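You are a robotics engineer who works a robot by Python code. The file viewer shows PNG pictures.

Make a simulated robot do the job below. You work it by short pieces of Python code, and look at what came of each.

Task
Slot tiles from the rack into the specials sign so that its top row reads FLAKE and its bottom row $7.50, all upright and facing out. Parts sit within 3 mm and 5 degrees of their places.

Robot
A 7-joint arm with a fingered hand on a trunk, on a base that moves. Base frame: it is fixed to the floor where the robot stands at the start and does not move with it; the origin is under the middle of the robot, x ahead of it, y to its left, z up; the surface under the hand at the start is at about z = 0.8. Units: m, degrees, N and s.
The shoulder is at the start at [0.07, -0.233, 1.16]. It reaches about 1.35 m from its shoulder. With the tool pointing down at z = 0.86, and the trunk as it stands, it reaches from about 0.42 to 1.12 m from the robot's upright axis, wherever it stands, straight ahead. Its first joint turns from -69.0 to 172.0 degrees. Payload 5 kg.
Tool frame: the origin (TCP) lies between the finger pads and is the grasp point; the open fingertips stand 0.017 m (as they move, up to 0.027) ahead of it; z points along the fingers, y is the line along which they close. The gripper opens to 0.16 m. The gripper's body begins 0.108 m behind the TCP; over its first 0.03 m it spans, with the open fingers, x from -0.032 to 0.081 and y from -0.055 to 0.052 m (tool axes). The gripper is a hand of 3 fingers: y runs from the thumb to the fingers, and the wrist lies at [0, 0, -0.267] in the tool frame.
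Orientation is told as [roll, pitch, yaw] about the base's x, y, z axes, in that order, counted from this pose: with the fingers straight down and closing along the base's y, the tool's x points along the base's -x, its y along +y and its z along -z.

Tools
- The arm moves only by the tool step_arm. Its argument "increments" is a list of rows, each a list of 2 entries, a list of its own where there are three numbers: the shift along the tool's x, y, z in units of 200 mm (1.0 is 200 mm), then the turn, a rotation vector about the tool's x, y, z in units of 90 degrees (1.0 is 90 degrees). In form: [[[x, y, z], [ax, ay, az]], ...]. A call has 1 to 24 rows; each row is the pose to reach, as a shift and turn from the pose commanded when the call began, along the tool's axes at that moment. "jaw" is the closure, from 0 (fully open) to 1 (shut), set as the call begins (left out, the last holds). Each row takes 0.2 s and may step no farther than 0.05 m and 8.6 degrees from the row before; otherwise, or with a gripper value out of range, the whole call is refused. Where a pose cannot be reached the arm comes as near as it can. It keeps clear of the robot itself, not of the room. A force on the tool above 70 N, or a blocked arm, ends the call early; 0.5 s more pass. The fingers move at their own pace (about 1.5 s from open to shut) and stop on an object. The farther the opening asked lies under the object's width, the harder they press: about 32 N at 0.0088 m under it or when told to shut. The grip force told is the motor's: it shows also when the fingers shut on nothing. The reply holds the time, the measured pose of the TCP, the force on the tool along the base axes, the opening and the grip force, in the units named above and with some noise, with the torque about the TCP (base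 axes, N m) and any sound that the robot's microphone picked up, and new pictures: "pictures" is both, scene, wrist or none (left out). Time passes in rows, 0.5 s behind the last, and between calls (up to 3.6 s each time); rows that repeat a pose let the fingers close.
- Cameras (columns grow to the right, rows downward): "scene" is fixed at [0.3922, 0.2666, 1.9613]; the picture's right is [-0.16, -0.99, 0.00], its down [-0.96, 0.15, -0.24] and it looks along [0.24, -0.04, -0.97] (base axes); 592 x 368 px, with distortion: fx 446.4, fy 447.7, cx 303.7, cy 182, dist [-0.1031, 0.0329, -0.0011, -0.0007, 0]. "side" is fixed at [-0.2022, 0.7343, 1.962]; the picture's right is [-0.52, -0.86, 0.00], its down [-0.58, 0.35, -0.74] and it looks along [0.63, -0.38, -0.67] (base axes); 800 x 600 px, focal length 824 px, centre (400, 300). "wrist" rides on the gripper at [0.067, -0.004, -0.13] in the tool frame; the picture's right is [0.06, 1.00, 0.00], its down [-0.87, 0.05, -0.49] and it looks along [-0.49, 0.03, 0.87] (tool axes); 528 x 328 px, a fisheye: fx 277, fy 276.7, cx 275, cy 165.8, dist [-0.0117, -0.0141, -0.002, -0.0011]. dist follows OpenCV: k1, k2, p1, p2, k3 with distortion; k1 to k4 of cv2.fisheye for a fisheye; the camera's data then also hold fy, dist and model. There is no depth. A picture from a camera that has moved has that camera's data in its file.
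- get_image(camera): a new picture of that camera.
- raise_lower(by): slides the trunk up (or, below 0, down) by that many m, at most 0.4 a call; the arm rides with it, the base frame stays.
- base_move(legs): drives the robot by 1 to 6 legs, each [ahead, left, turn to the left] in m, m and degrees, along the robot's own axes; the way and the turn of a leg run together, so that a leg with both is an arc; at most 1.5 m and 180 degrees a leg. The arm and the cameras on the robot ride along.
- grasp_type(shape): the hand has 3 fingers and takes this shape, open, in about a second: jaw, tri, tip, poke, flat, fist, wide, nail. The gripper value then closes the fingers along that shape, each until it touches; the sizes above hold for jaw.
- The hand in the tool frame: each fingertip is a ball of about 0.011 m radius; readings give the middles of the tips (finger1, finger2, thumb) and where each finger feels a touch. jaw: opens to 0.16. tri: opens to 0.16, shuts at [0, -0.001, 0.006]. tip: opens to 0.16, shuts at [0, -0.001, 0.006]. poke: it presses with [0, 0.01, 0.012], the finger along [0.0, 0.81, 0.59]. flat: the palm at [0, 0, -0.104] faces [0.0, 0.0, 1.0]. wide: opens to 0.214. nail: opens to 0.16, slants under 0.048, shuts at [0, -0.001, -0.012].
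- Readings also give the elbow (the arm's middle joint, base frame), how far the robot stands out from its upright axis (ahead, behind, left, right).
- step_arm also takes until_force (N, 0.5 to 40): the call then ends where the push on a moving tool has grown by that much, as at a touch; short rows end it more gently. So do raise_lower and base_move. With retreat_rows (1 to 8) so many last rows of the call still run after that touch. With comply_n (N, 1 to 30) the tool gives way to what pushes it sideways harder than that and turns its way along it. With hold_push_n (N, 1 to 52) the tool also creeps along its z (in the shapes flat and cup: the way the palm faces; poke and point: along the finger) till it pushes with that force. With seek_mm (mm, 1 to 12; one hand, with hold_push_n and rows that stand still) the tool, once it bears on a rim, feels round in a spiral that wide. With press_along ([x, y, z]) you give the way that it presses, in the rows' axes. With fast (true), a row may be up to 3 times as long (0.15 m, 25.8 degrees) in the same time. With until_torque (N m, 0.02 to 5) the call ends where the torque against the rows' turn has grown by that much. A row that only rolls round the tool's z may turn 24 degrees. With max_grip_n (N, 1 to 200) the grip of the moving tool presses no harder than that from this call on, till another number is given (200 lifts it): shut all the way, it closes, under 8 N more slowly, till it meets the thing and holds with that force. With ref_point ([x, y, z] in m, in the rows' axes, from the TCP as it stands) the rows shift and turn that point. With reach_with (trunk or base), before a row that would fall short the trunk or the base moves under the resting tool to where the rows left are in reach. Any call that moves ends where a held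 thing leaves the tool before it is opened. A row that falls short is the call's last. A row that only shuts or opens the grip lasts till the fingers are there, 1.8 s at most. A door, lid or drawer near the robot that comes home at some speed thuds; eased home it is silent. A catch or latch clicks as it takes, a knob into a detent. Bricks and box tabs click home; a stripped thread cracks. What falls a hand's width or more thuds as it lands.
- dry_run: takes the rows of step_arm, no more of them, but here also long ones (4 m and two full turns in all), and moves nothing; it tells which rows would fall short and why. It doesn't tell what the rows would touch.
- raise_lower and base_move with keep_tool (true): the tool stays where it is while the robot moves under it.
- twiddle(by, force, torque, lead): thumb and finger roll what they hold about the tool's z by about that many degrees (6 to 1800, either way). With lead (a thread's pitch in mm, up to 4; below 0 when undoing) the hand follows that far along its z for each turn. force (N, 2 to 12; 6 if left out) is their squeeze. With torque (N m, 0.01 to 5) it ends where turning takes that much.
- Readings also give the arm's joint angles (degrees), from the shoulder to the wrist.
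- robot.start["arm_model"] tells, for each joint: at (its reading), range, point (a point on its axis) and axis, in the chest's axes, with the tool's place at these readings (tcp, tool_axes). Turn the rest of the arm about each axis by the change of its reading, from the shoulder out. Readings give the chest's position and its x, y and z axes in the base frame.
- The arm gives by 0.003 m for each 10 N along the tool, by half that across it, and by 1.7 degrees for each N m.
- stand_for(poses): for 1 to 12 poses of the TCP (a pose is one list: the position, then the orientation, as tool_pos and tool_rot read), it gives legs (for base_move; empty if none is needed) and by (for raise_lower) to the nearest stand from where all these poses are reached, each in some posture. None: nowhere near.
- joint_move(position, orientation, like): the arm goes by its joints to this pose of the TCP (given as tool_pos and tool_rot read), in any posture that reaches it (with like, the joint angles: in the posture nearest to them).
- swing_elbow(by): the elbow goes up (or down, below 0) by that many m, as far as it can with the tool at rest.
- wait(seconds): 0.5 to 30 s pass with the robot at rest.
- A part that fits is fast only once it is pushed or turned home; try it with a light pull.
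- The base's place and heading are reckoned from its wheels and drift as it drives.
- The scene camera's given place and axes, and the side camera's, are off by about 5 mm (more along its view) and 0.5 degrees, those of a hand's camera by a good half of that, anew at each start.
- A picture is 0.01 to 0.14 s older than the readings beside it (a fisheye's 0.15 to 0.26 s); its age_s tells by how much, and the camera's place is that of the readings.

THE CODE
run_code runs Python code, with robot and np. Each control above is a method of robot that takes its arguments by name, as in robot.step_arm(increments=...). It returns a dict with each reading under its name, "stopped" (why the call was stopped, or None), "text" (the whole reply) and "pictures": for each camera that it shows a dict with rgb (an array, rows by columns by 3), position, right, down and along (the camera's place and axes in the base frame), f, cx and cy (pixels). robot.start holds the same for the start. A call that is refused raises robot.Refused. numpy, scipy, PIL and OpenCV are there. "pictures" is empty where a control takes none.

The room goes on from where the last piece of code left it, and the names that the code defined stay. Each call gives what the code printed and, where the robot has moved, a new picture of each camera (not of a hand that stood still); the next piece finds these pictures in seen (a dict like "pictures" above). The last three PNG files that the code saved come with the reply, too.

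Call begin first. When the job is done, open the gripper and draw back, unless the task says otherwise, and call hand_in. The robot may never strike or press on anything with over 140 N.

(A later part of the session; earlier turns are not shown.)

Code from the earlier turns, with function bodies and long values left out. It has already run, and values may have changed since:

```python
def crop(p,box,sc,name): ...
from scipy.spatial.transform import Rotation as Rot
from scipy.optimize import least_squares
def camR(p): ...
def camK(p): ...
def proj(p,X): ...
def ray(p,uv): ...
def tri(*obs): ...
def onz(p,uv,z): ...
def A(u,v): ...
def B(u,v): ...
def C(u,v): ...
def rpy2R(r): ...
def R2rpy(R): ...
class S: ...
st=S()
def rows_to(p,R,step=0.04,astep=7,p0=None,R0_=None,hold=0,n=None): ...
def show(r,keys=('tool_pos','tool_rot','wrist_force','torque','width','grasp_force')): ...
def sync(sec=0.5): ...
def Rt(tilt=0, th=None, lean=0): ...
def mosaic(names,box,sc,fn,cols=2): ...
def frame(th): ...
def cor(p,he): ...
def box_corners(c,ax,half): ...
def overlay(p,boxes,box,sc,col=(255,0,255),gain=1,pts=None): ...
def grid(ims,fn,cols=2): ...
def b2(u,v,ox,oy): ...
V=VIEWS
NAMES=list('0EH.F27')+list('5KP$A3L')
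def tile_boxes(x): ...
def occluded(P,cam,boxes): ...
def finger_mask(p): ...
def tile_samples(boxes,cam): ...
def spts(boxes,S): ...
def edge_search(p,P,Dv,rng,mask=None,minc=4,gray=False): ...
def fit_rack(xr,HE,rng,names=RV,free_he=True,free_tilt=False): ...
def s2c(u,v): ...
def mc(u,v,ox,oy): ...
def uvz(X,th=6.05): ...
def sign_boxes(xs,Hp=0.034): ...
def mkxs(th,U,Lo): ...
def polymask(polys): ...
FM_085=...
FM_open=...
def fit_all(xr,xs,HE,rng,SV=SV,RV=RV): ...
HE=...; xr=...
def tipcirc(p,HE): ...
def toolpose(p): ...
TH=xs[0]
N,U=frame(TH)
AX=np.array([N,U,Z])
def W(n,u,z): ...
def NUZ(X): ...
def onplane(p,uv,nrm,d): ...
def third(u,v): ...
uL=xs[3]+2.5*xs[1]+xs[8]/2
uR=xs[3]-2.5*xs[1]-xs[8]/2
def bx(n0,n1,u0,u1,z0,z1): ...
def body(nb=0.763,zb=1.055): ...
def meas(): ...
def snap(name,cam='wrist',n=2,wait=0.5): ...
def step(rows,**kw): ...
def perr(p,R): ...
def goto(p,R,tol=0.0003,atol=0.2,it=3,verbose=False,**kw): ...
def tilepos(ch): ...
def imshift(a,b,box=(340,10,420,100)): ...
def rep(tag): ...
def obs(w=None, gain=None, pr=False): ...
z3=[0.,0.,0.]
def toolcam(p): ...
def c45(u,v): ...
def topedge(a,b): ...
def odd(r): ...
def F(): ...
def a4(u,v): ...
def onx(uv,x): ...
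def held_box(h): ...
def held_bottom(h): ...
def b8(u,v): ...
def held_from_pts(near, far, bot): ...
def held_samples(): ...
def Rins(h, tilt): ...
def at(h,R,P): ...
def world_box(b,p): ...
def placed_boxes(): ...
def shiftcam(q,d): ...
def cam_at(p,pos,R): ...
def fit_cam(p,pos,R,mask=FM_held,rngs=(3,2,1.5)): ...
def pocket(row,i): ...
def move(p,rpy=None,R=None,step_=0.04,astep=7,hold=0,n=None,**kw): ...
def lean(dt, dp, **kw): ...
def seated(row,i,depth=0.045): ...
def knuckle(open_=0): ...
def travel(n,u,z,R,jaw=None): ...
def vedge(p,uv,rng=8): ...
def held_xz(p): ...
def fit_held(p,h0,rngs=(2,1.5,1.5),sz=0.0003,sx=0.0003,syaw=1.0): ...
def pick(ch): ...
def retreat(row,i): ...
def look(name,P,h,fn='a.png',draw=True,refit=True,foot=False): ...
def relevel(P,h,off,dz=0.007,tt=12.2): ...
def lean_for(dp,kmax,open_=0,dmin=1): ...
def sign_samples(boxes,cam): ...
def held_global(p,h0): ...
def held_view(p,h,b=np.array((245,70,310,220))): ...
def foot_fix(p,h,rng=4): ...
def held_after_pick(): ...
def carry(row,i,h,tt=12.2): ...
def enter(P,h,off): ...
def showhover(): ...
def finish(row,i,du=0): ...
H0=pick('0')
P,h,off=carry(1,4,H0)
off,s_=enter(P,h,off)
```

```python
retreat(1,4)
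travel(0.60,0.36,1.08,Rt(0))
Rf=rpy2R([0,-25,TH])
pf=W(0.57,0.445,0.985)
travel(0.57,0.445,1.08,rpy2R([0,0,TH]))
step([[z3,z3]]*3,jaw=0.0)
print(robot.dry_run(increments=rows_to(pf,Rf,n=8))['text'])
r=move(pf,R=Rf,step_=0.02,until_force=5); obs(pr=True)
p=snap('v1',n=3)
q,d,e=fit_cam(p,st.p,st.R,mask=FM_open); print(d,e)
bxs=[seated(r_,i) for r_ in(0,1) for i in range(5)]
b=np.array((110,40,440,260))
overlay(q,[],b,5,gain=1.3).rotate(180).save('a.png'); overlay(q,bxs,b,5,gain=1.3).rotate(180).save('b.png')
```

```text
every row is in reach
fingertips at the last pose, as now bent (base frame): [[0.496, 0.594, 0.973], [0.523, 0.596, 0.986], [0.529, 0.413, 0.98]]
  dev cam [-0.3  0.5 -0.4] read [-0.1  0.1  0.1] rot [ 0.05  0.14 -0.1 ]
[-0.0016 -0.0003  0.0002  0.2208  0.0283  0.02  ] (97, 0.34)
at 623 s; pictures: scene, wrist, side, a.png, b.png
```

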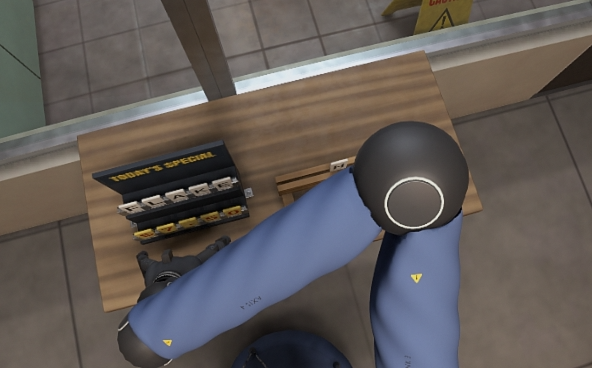

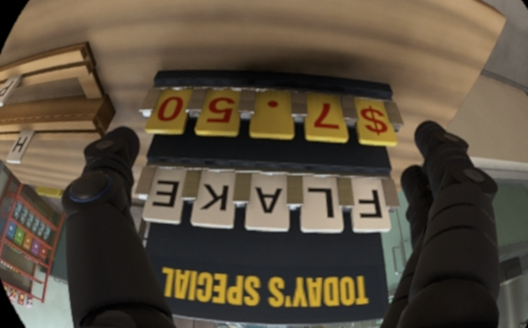

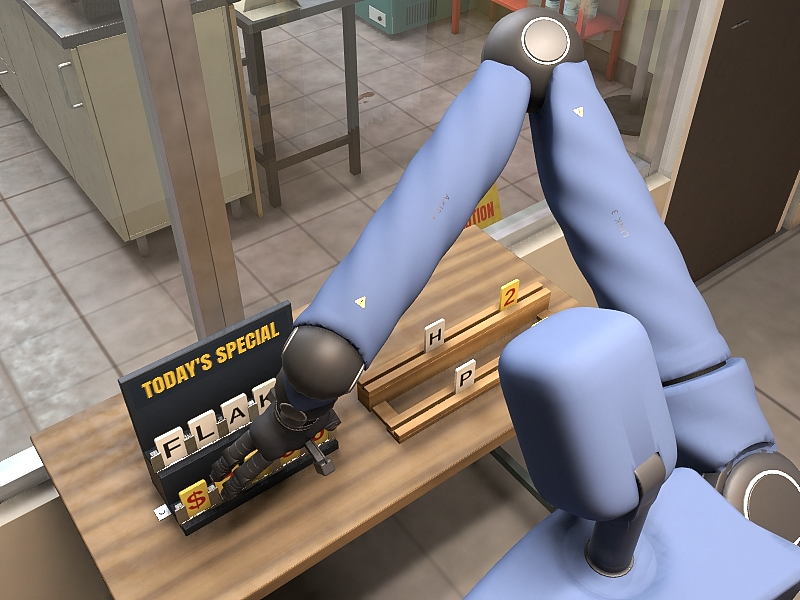

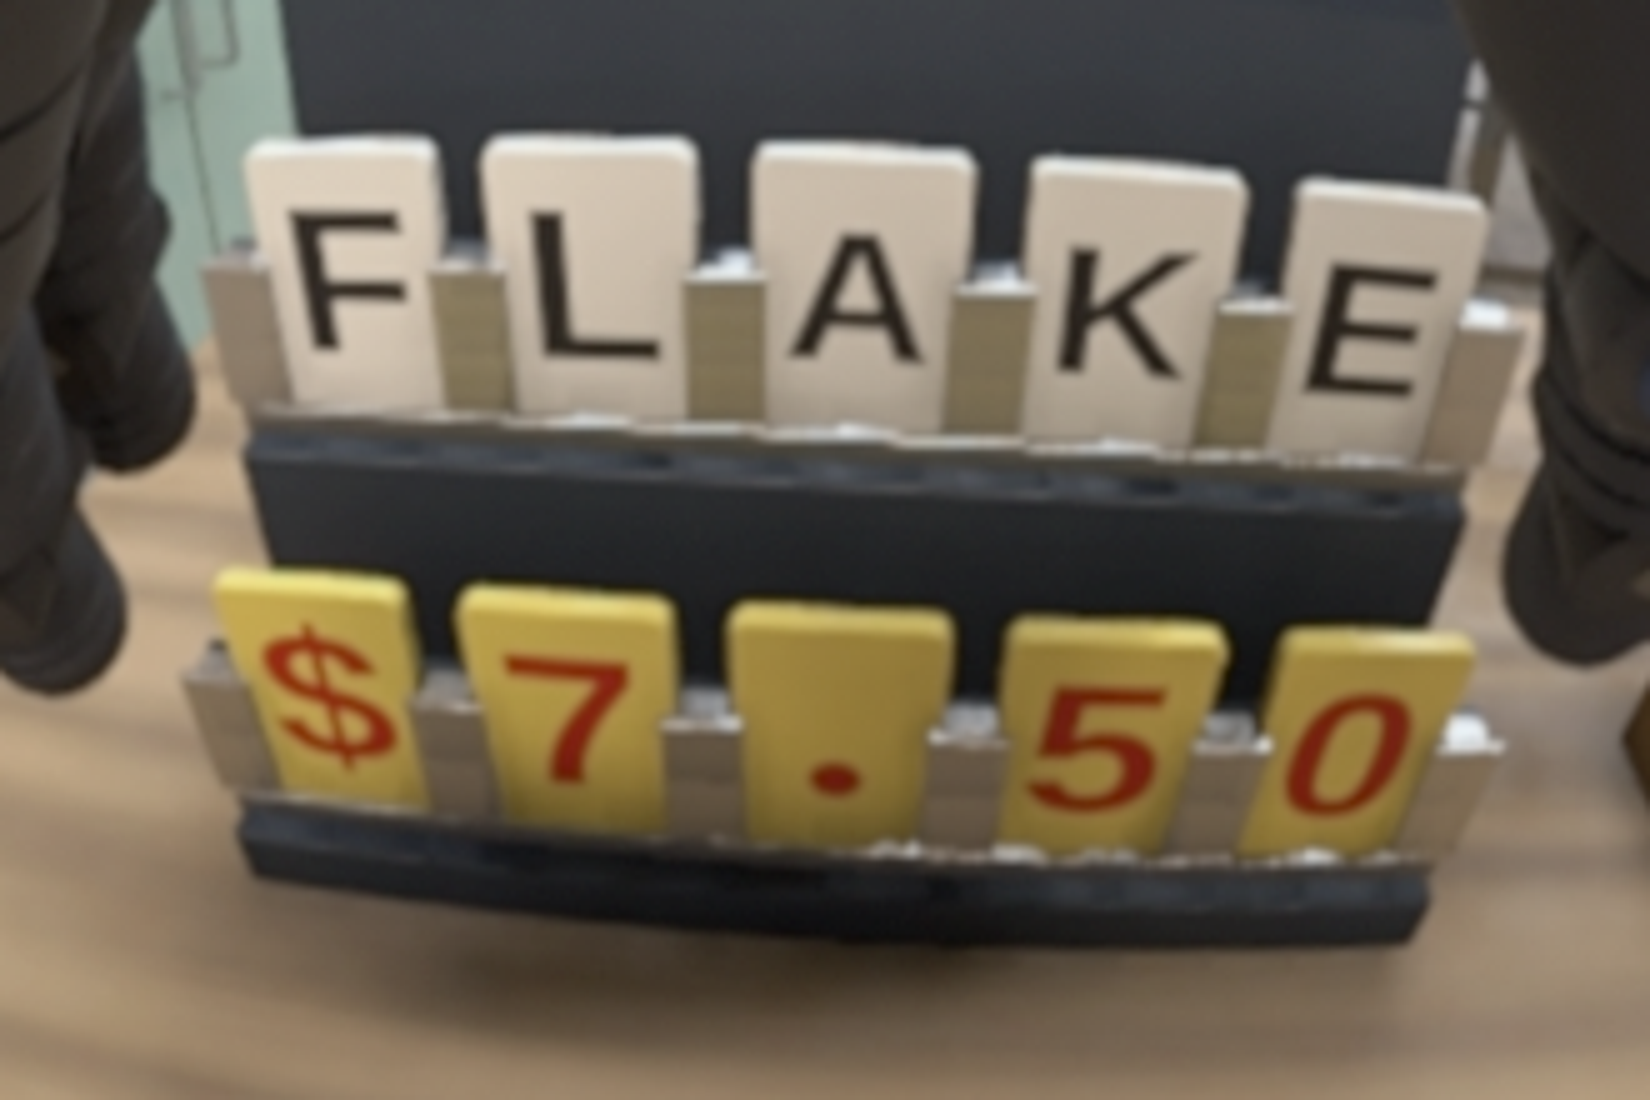

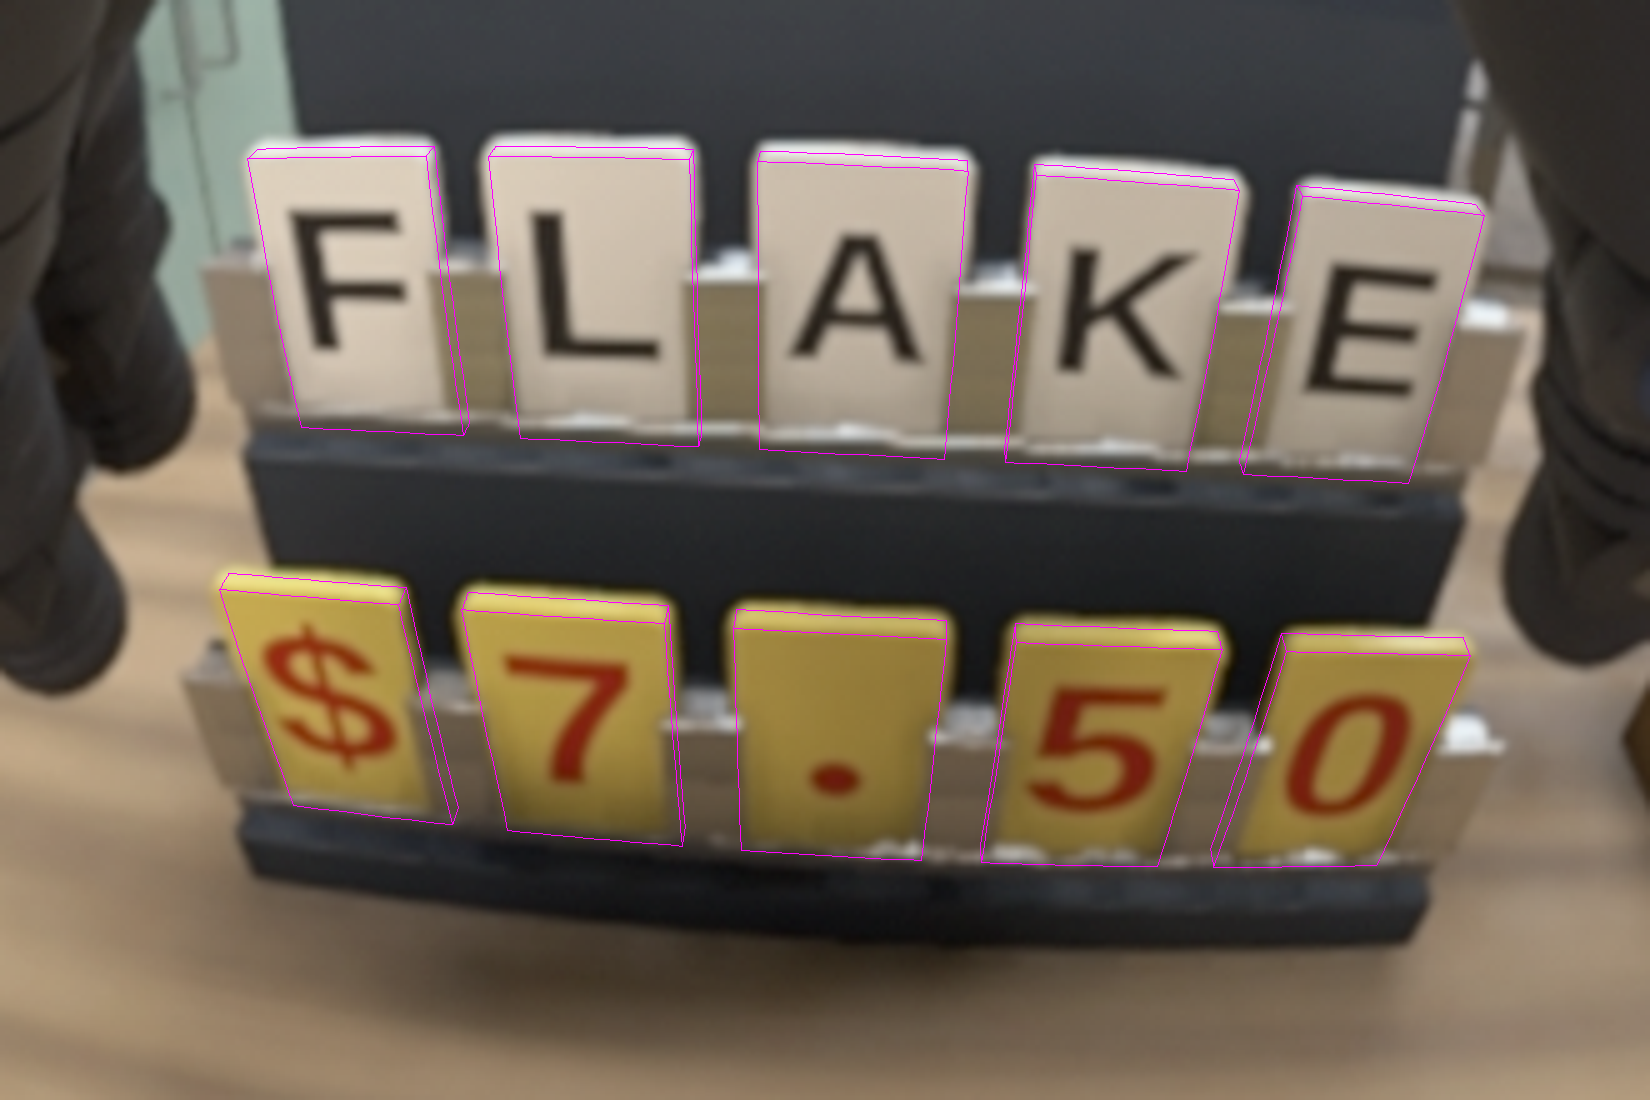

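```python
S=np.array([(0,1,t,1,1) for t in np.linspace(-.7,.7,7)]+[(0,0,su,t,2) for su in(-1,1) for t in(.5,.6,.7,.8)],float)
for ch,b0 in zip('FLAKE$7.50',bxs):
    lc=b0[1]@(q['position']-b0[0]); S2=S.copy(); S2[7:,1]=[(1 if su*lc[1]>b0[2][1] else -1) for su in S[7:,2]]
    def mk(z): return (b0[0]+W(0,z[0],z[1]),b0[1]@Rot.from_rotvec(N*z[2]).as_matrix().T,b0[2]+[0,z[3],0])
    Pp,Dv=spts([b0],S2); m,nr,ok,_=edge_search(q,Pp,Dv,3.5)
    z=least_squares(lambda z:np.r_[((proj(q,spts([mk(z)],S2)[0])-m)*nr).sum(1)[ok],z[3]/0.001],[0,0,0,0],x_scale=[1e-3,1e-3,.02,1e-3],loss='soft_l1').x
    print(ch,'along row %.1f mm, height %.1f mm, roll %.1f deg'%(z[0]*1e3,z[1]*1e3,np.degrees(z[2])))
travel(0.57,0.445,1.12,rpy2R([0,0,TH]))
r=travel(0.62,-0.05,1.20,rpy2R([0,0,TH])); print(r['text'])
p=snap('v2'); overlay(cor(p,HE),[tile_boxes(xr)[NAMES.index(c)] for c in 'H2P3'],np.array((100,20,460,200)),4).rotate(180).save('a.png')
q2=snap('v2s','side',n=3); crop(q2,(100,270,600,550),3,'b.png')
```

```text
F along row 0.3 mm, height 2.1 mm, roll -0.4 deg
L along row 0.8 mm, height 2.4 mm, roll 0.4 deg
A along row -0.2 mm, height 2.4 mm, roll 0.1 deg
K along row -0.9 mm, height 2.1 mm, roll -0.0 deg
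E along row -1.8 mm, height 2.1 mm, roll -0.7 deg
$ along row 0.9 mm, height 1.7 mm, roll -2.5 deg
7 along row 0.4 mm, height 2.0 mm, roll 0.2 deg
. along row -0.2 mm, height 2.2 mm, roll 0.2 deg
5 along row -0.1 mm, height 1.8 mm, roll -0.2 deg
0 along row -1.0 mm, height 1.4 mm, roll 2.3 deg
time_s: 628.7
tool_pos: [0.6213, 0.0174, 1.1989]
tool_rot: [0.6, -0.1, 6.5]
wrist_force: [0.0, 0.1, 0.3]
torque: [0.03, -0.03, 0.0]
width: 0.1588
grasp_force: 0.1
shape: jaw
fingertips: [[0.0152, 0.091, 0.0055], [-0.0148, 0.0904, 0.0064], [-0.0005, -0.0919, 0.004]]
joint angles: [157.3, 42.0, -138.0, 108.6, -81.6, 43.9, 43.3]
elbow: [0.2473, -0.2157, 1.5496]
joints allow a turn about the tool's z of: [120.0, -210.0]
trunk travel left (down, up): [-0.55, 0.39]
robot x, y, heading: [-0.0234, 0.3715, 0.3]
stands out: [0.707, 0.28, 0.28, 0.695]
chest position: [-0.0216, 0.369, 1.1621]
chest axes: [[1.0, 0.0078, -0.0016], [-0.0078, 1.0, 0.0022], [0.0016, -0.0021, 1.0]]
at 630 s; pictures: scene, wrist, side, a.png, b.png
```

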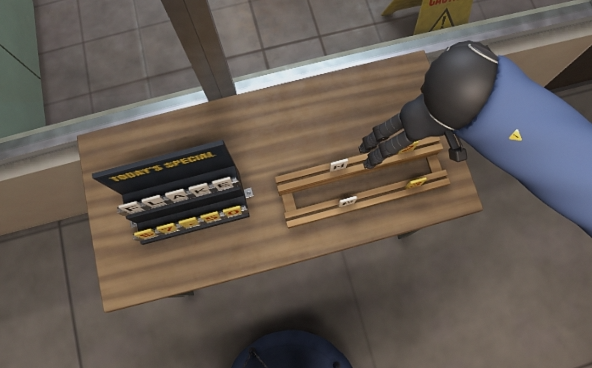

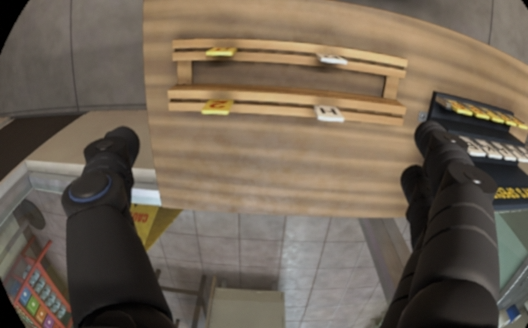

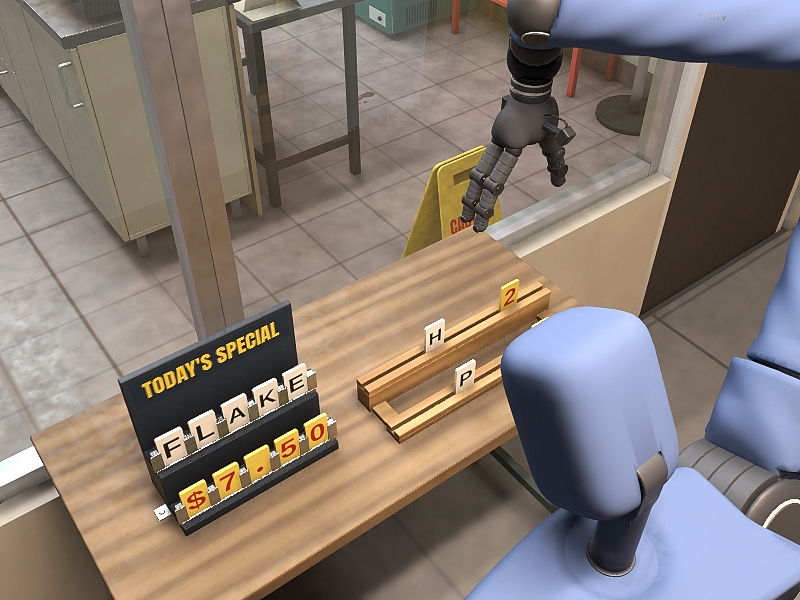

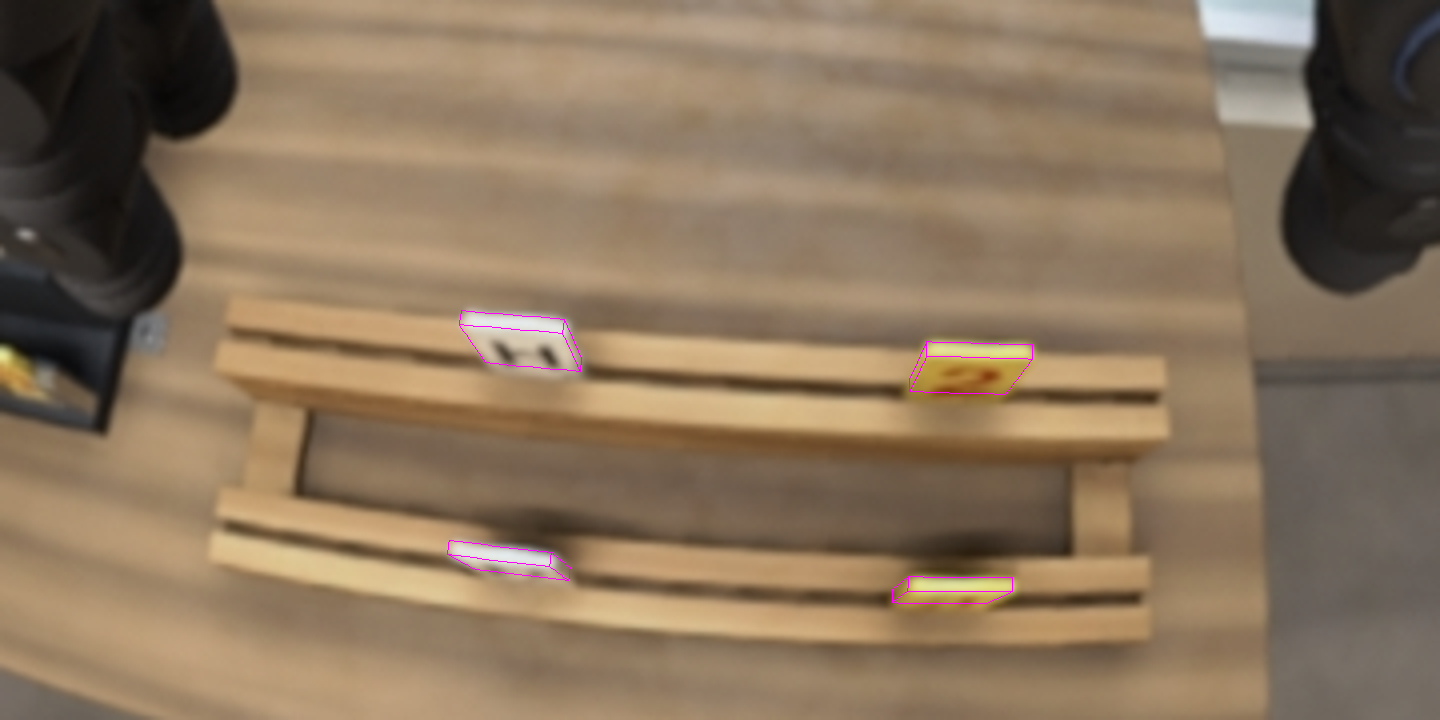

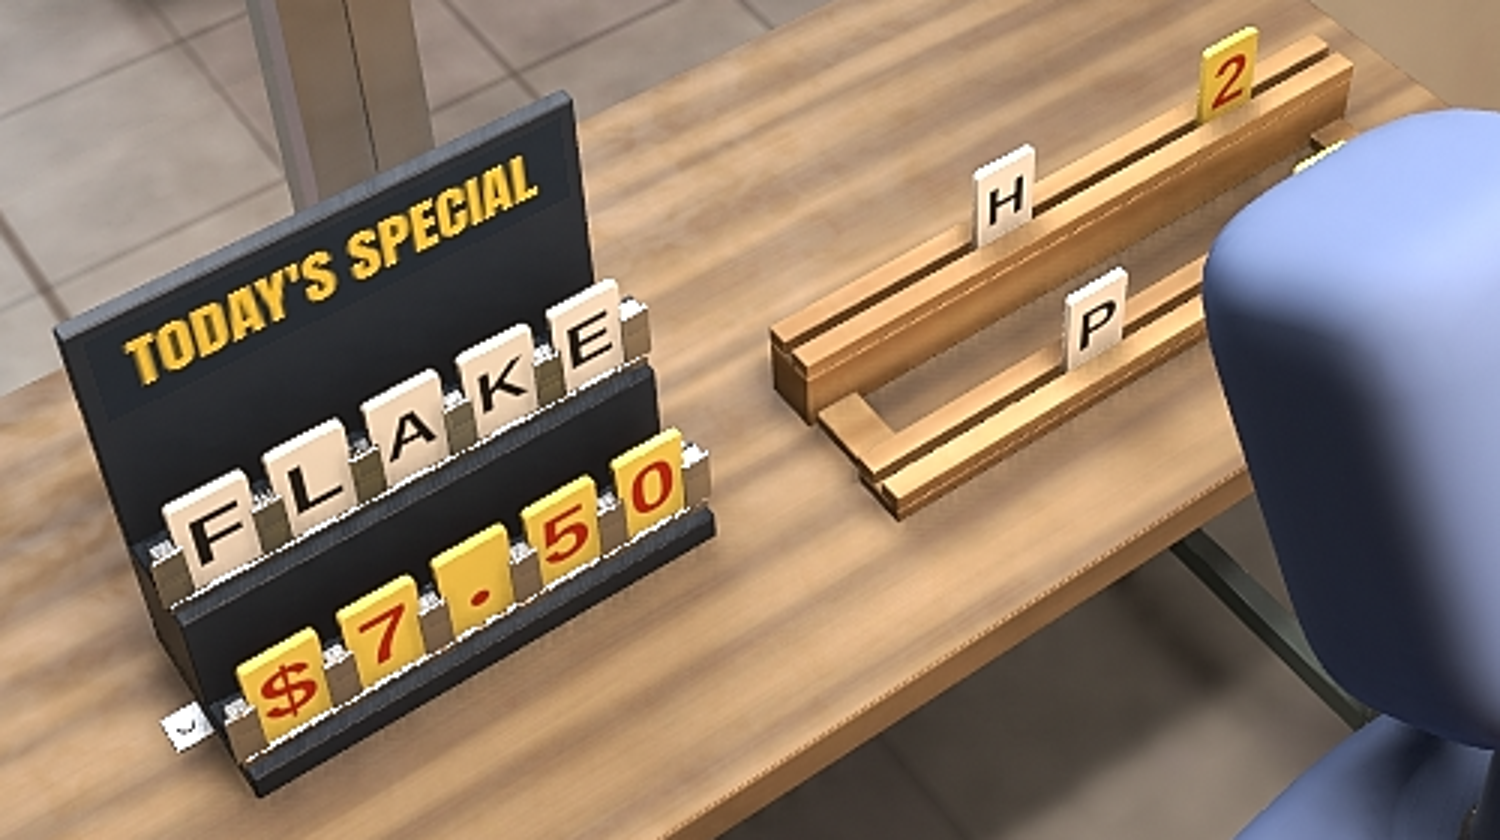

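```python
def step_lines(z): return [(z[0],z[1]),(z[2],z[1]),(z[3],z[4]),(z[0],z[4])]
views={k:fit_cam(V[k],V[k]['tp'],V[k]['tR'],mask=FM_open if V[k]['tips'][0][1]>0.05 else FM_085)[0] for k in('s1','s2','t1','t2','t3','t4','t5','t6','t7','t8')}
views['v1']=q
def lines_boxes(z): return [(W(n,0.4445,zz),AX,np.array([1e-5,0.1445,1e-5])) for n,zz in step_lines(z)]
def body2(z): return [bx(z[0],z[2],uR,uL,z[4],z[1]),bx(z[3],z[0],uR,uL,0.80,z[4])]
for name,zz in(('a.png',[0.699,0.8935,0.764,0.644,0.818]),):
    grid([overlay(views[k],body2(zz),np.array(b),4.5,gain=1.8) for k,b in [('s2',(130,55,320,205)),('t2',(170,100,360,250)),('t7',(170,120,360,270)),('v1',(130,55,320,205))]],name,2)
grid([overlay(views[k],body2(zz),np.array(b),5.5,gain=1.8) for k,b in [('t4',(190,30,340,120)),('t3',(190,60,340,150)),('t1',(140,0,290,90)),('t6',(200,0,350,90))]],'b.png',2)
```

```text
at 630 s; pictures: a.png, b.png
```

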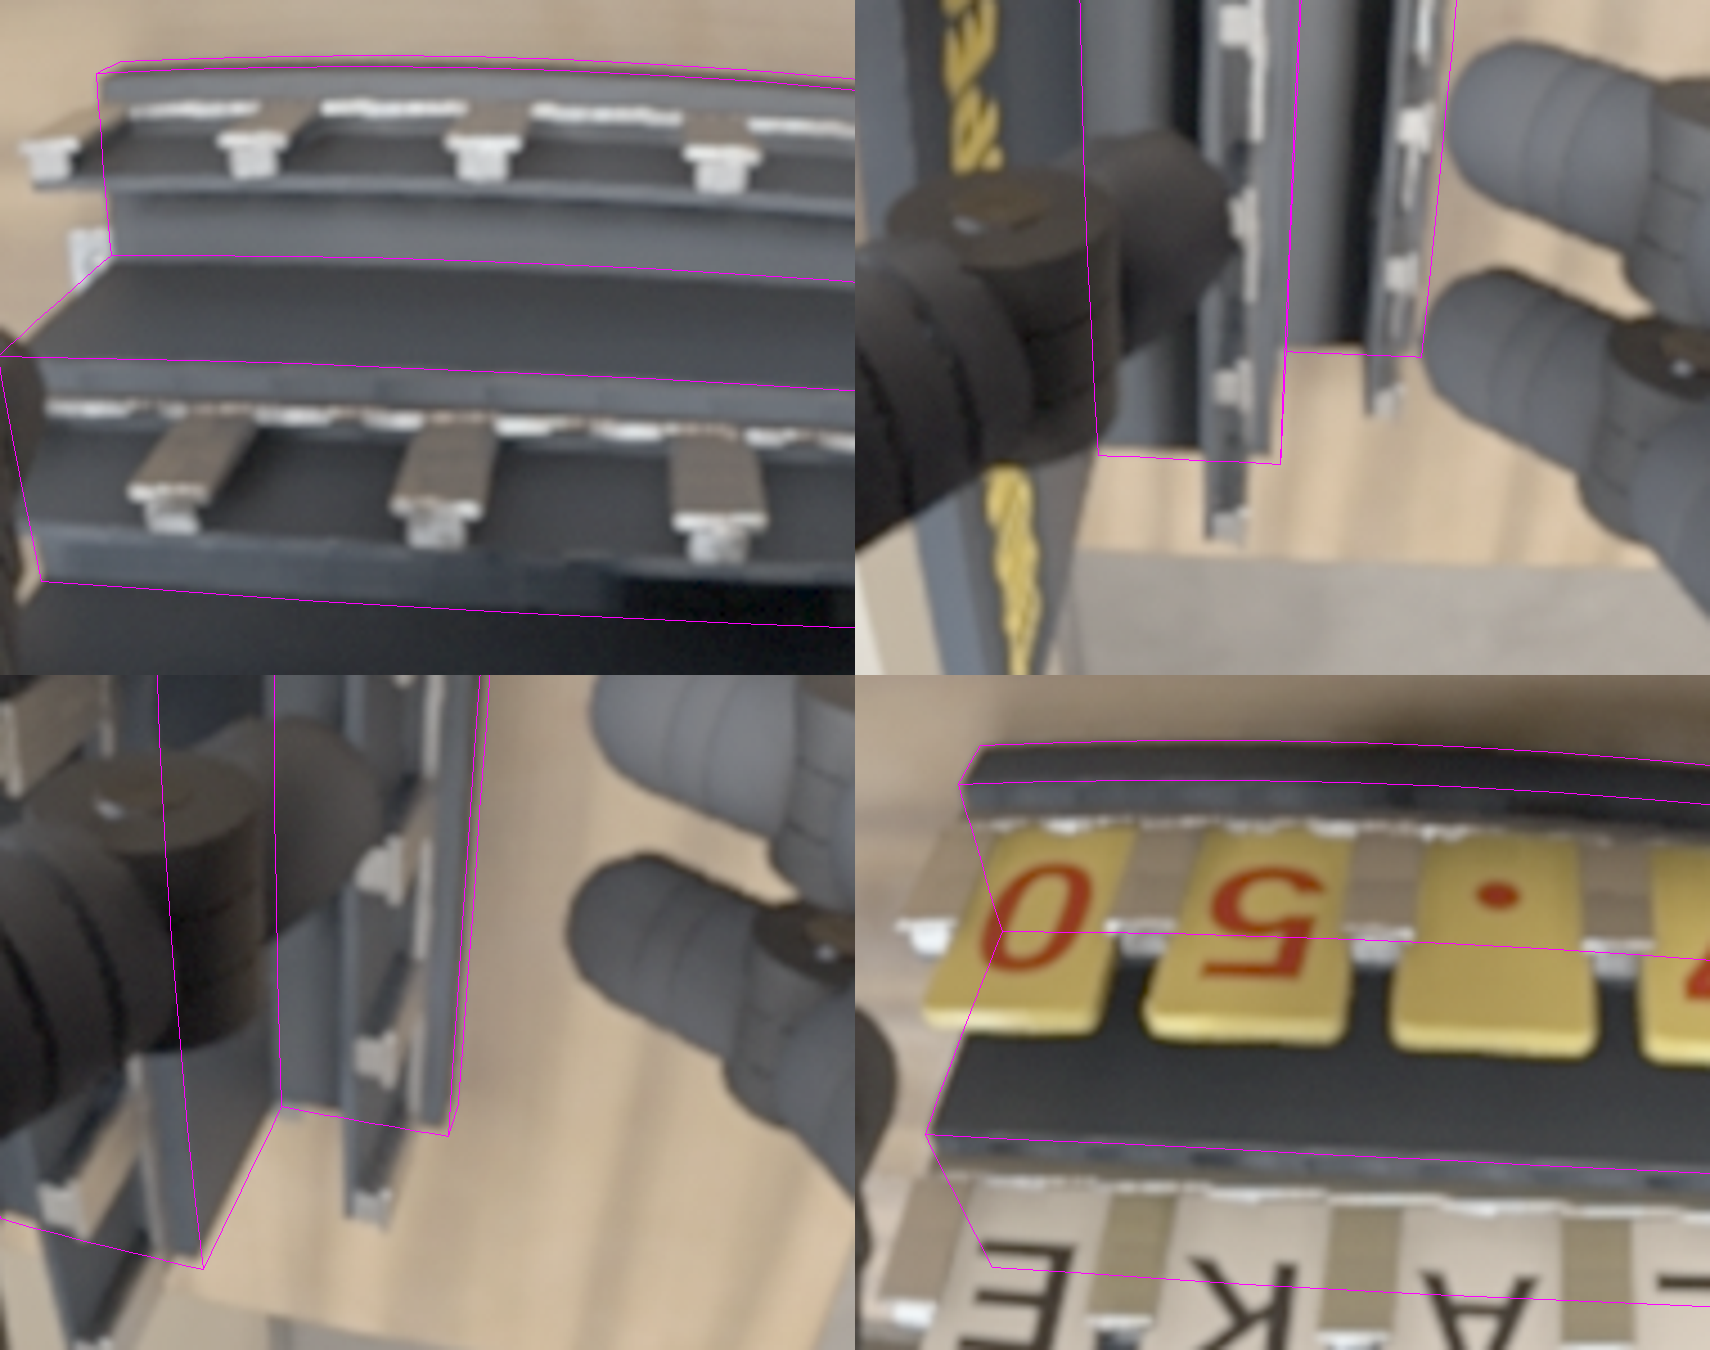

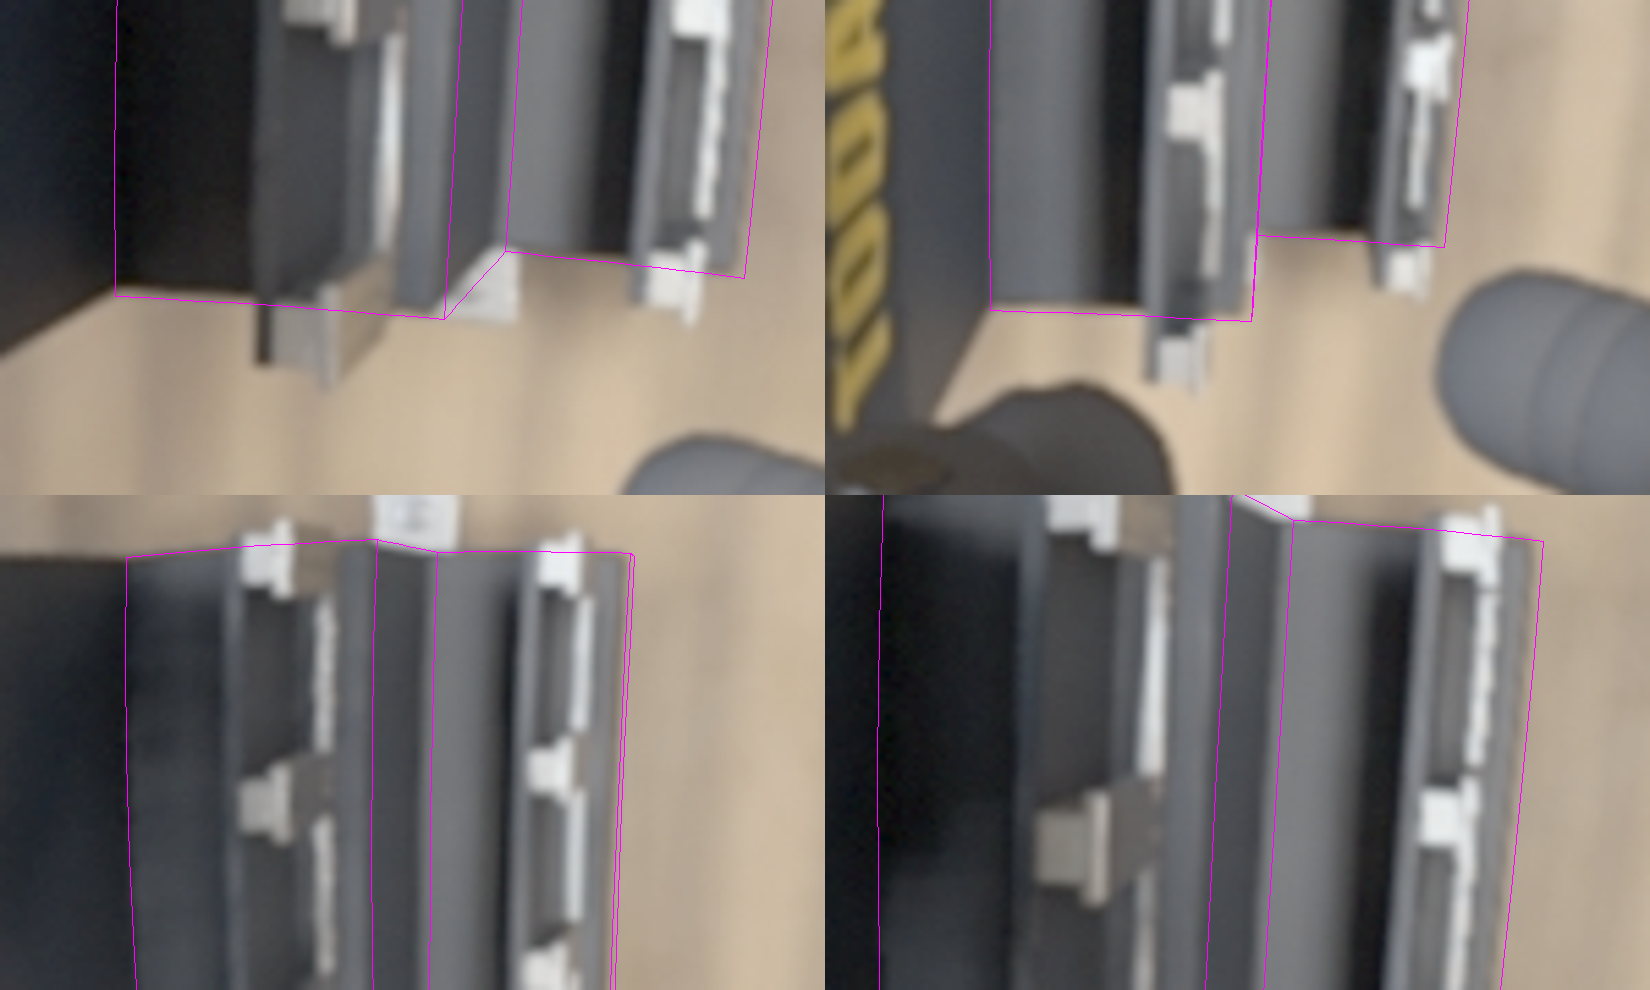

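Request:
hand_in()

```text
Handed in.
```

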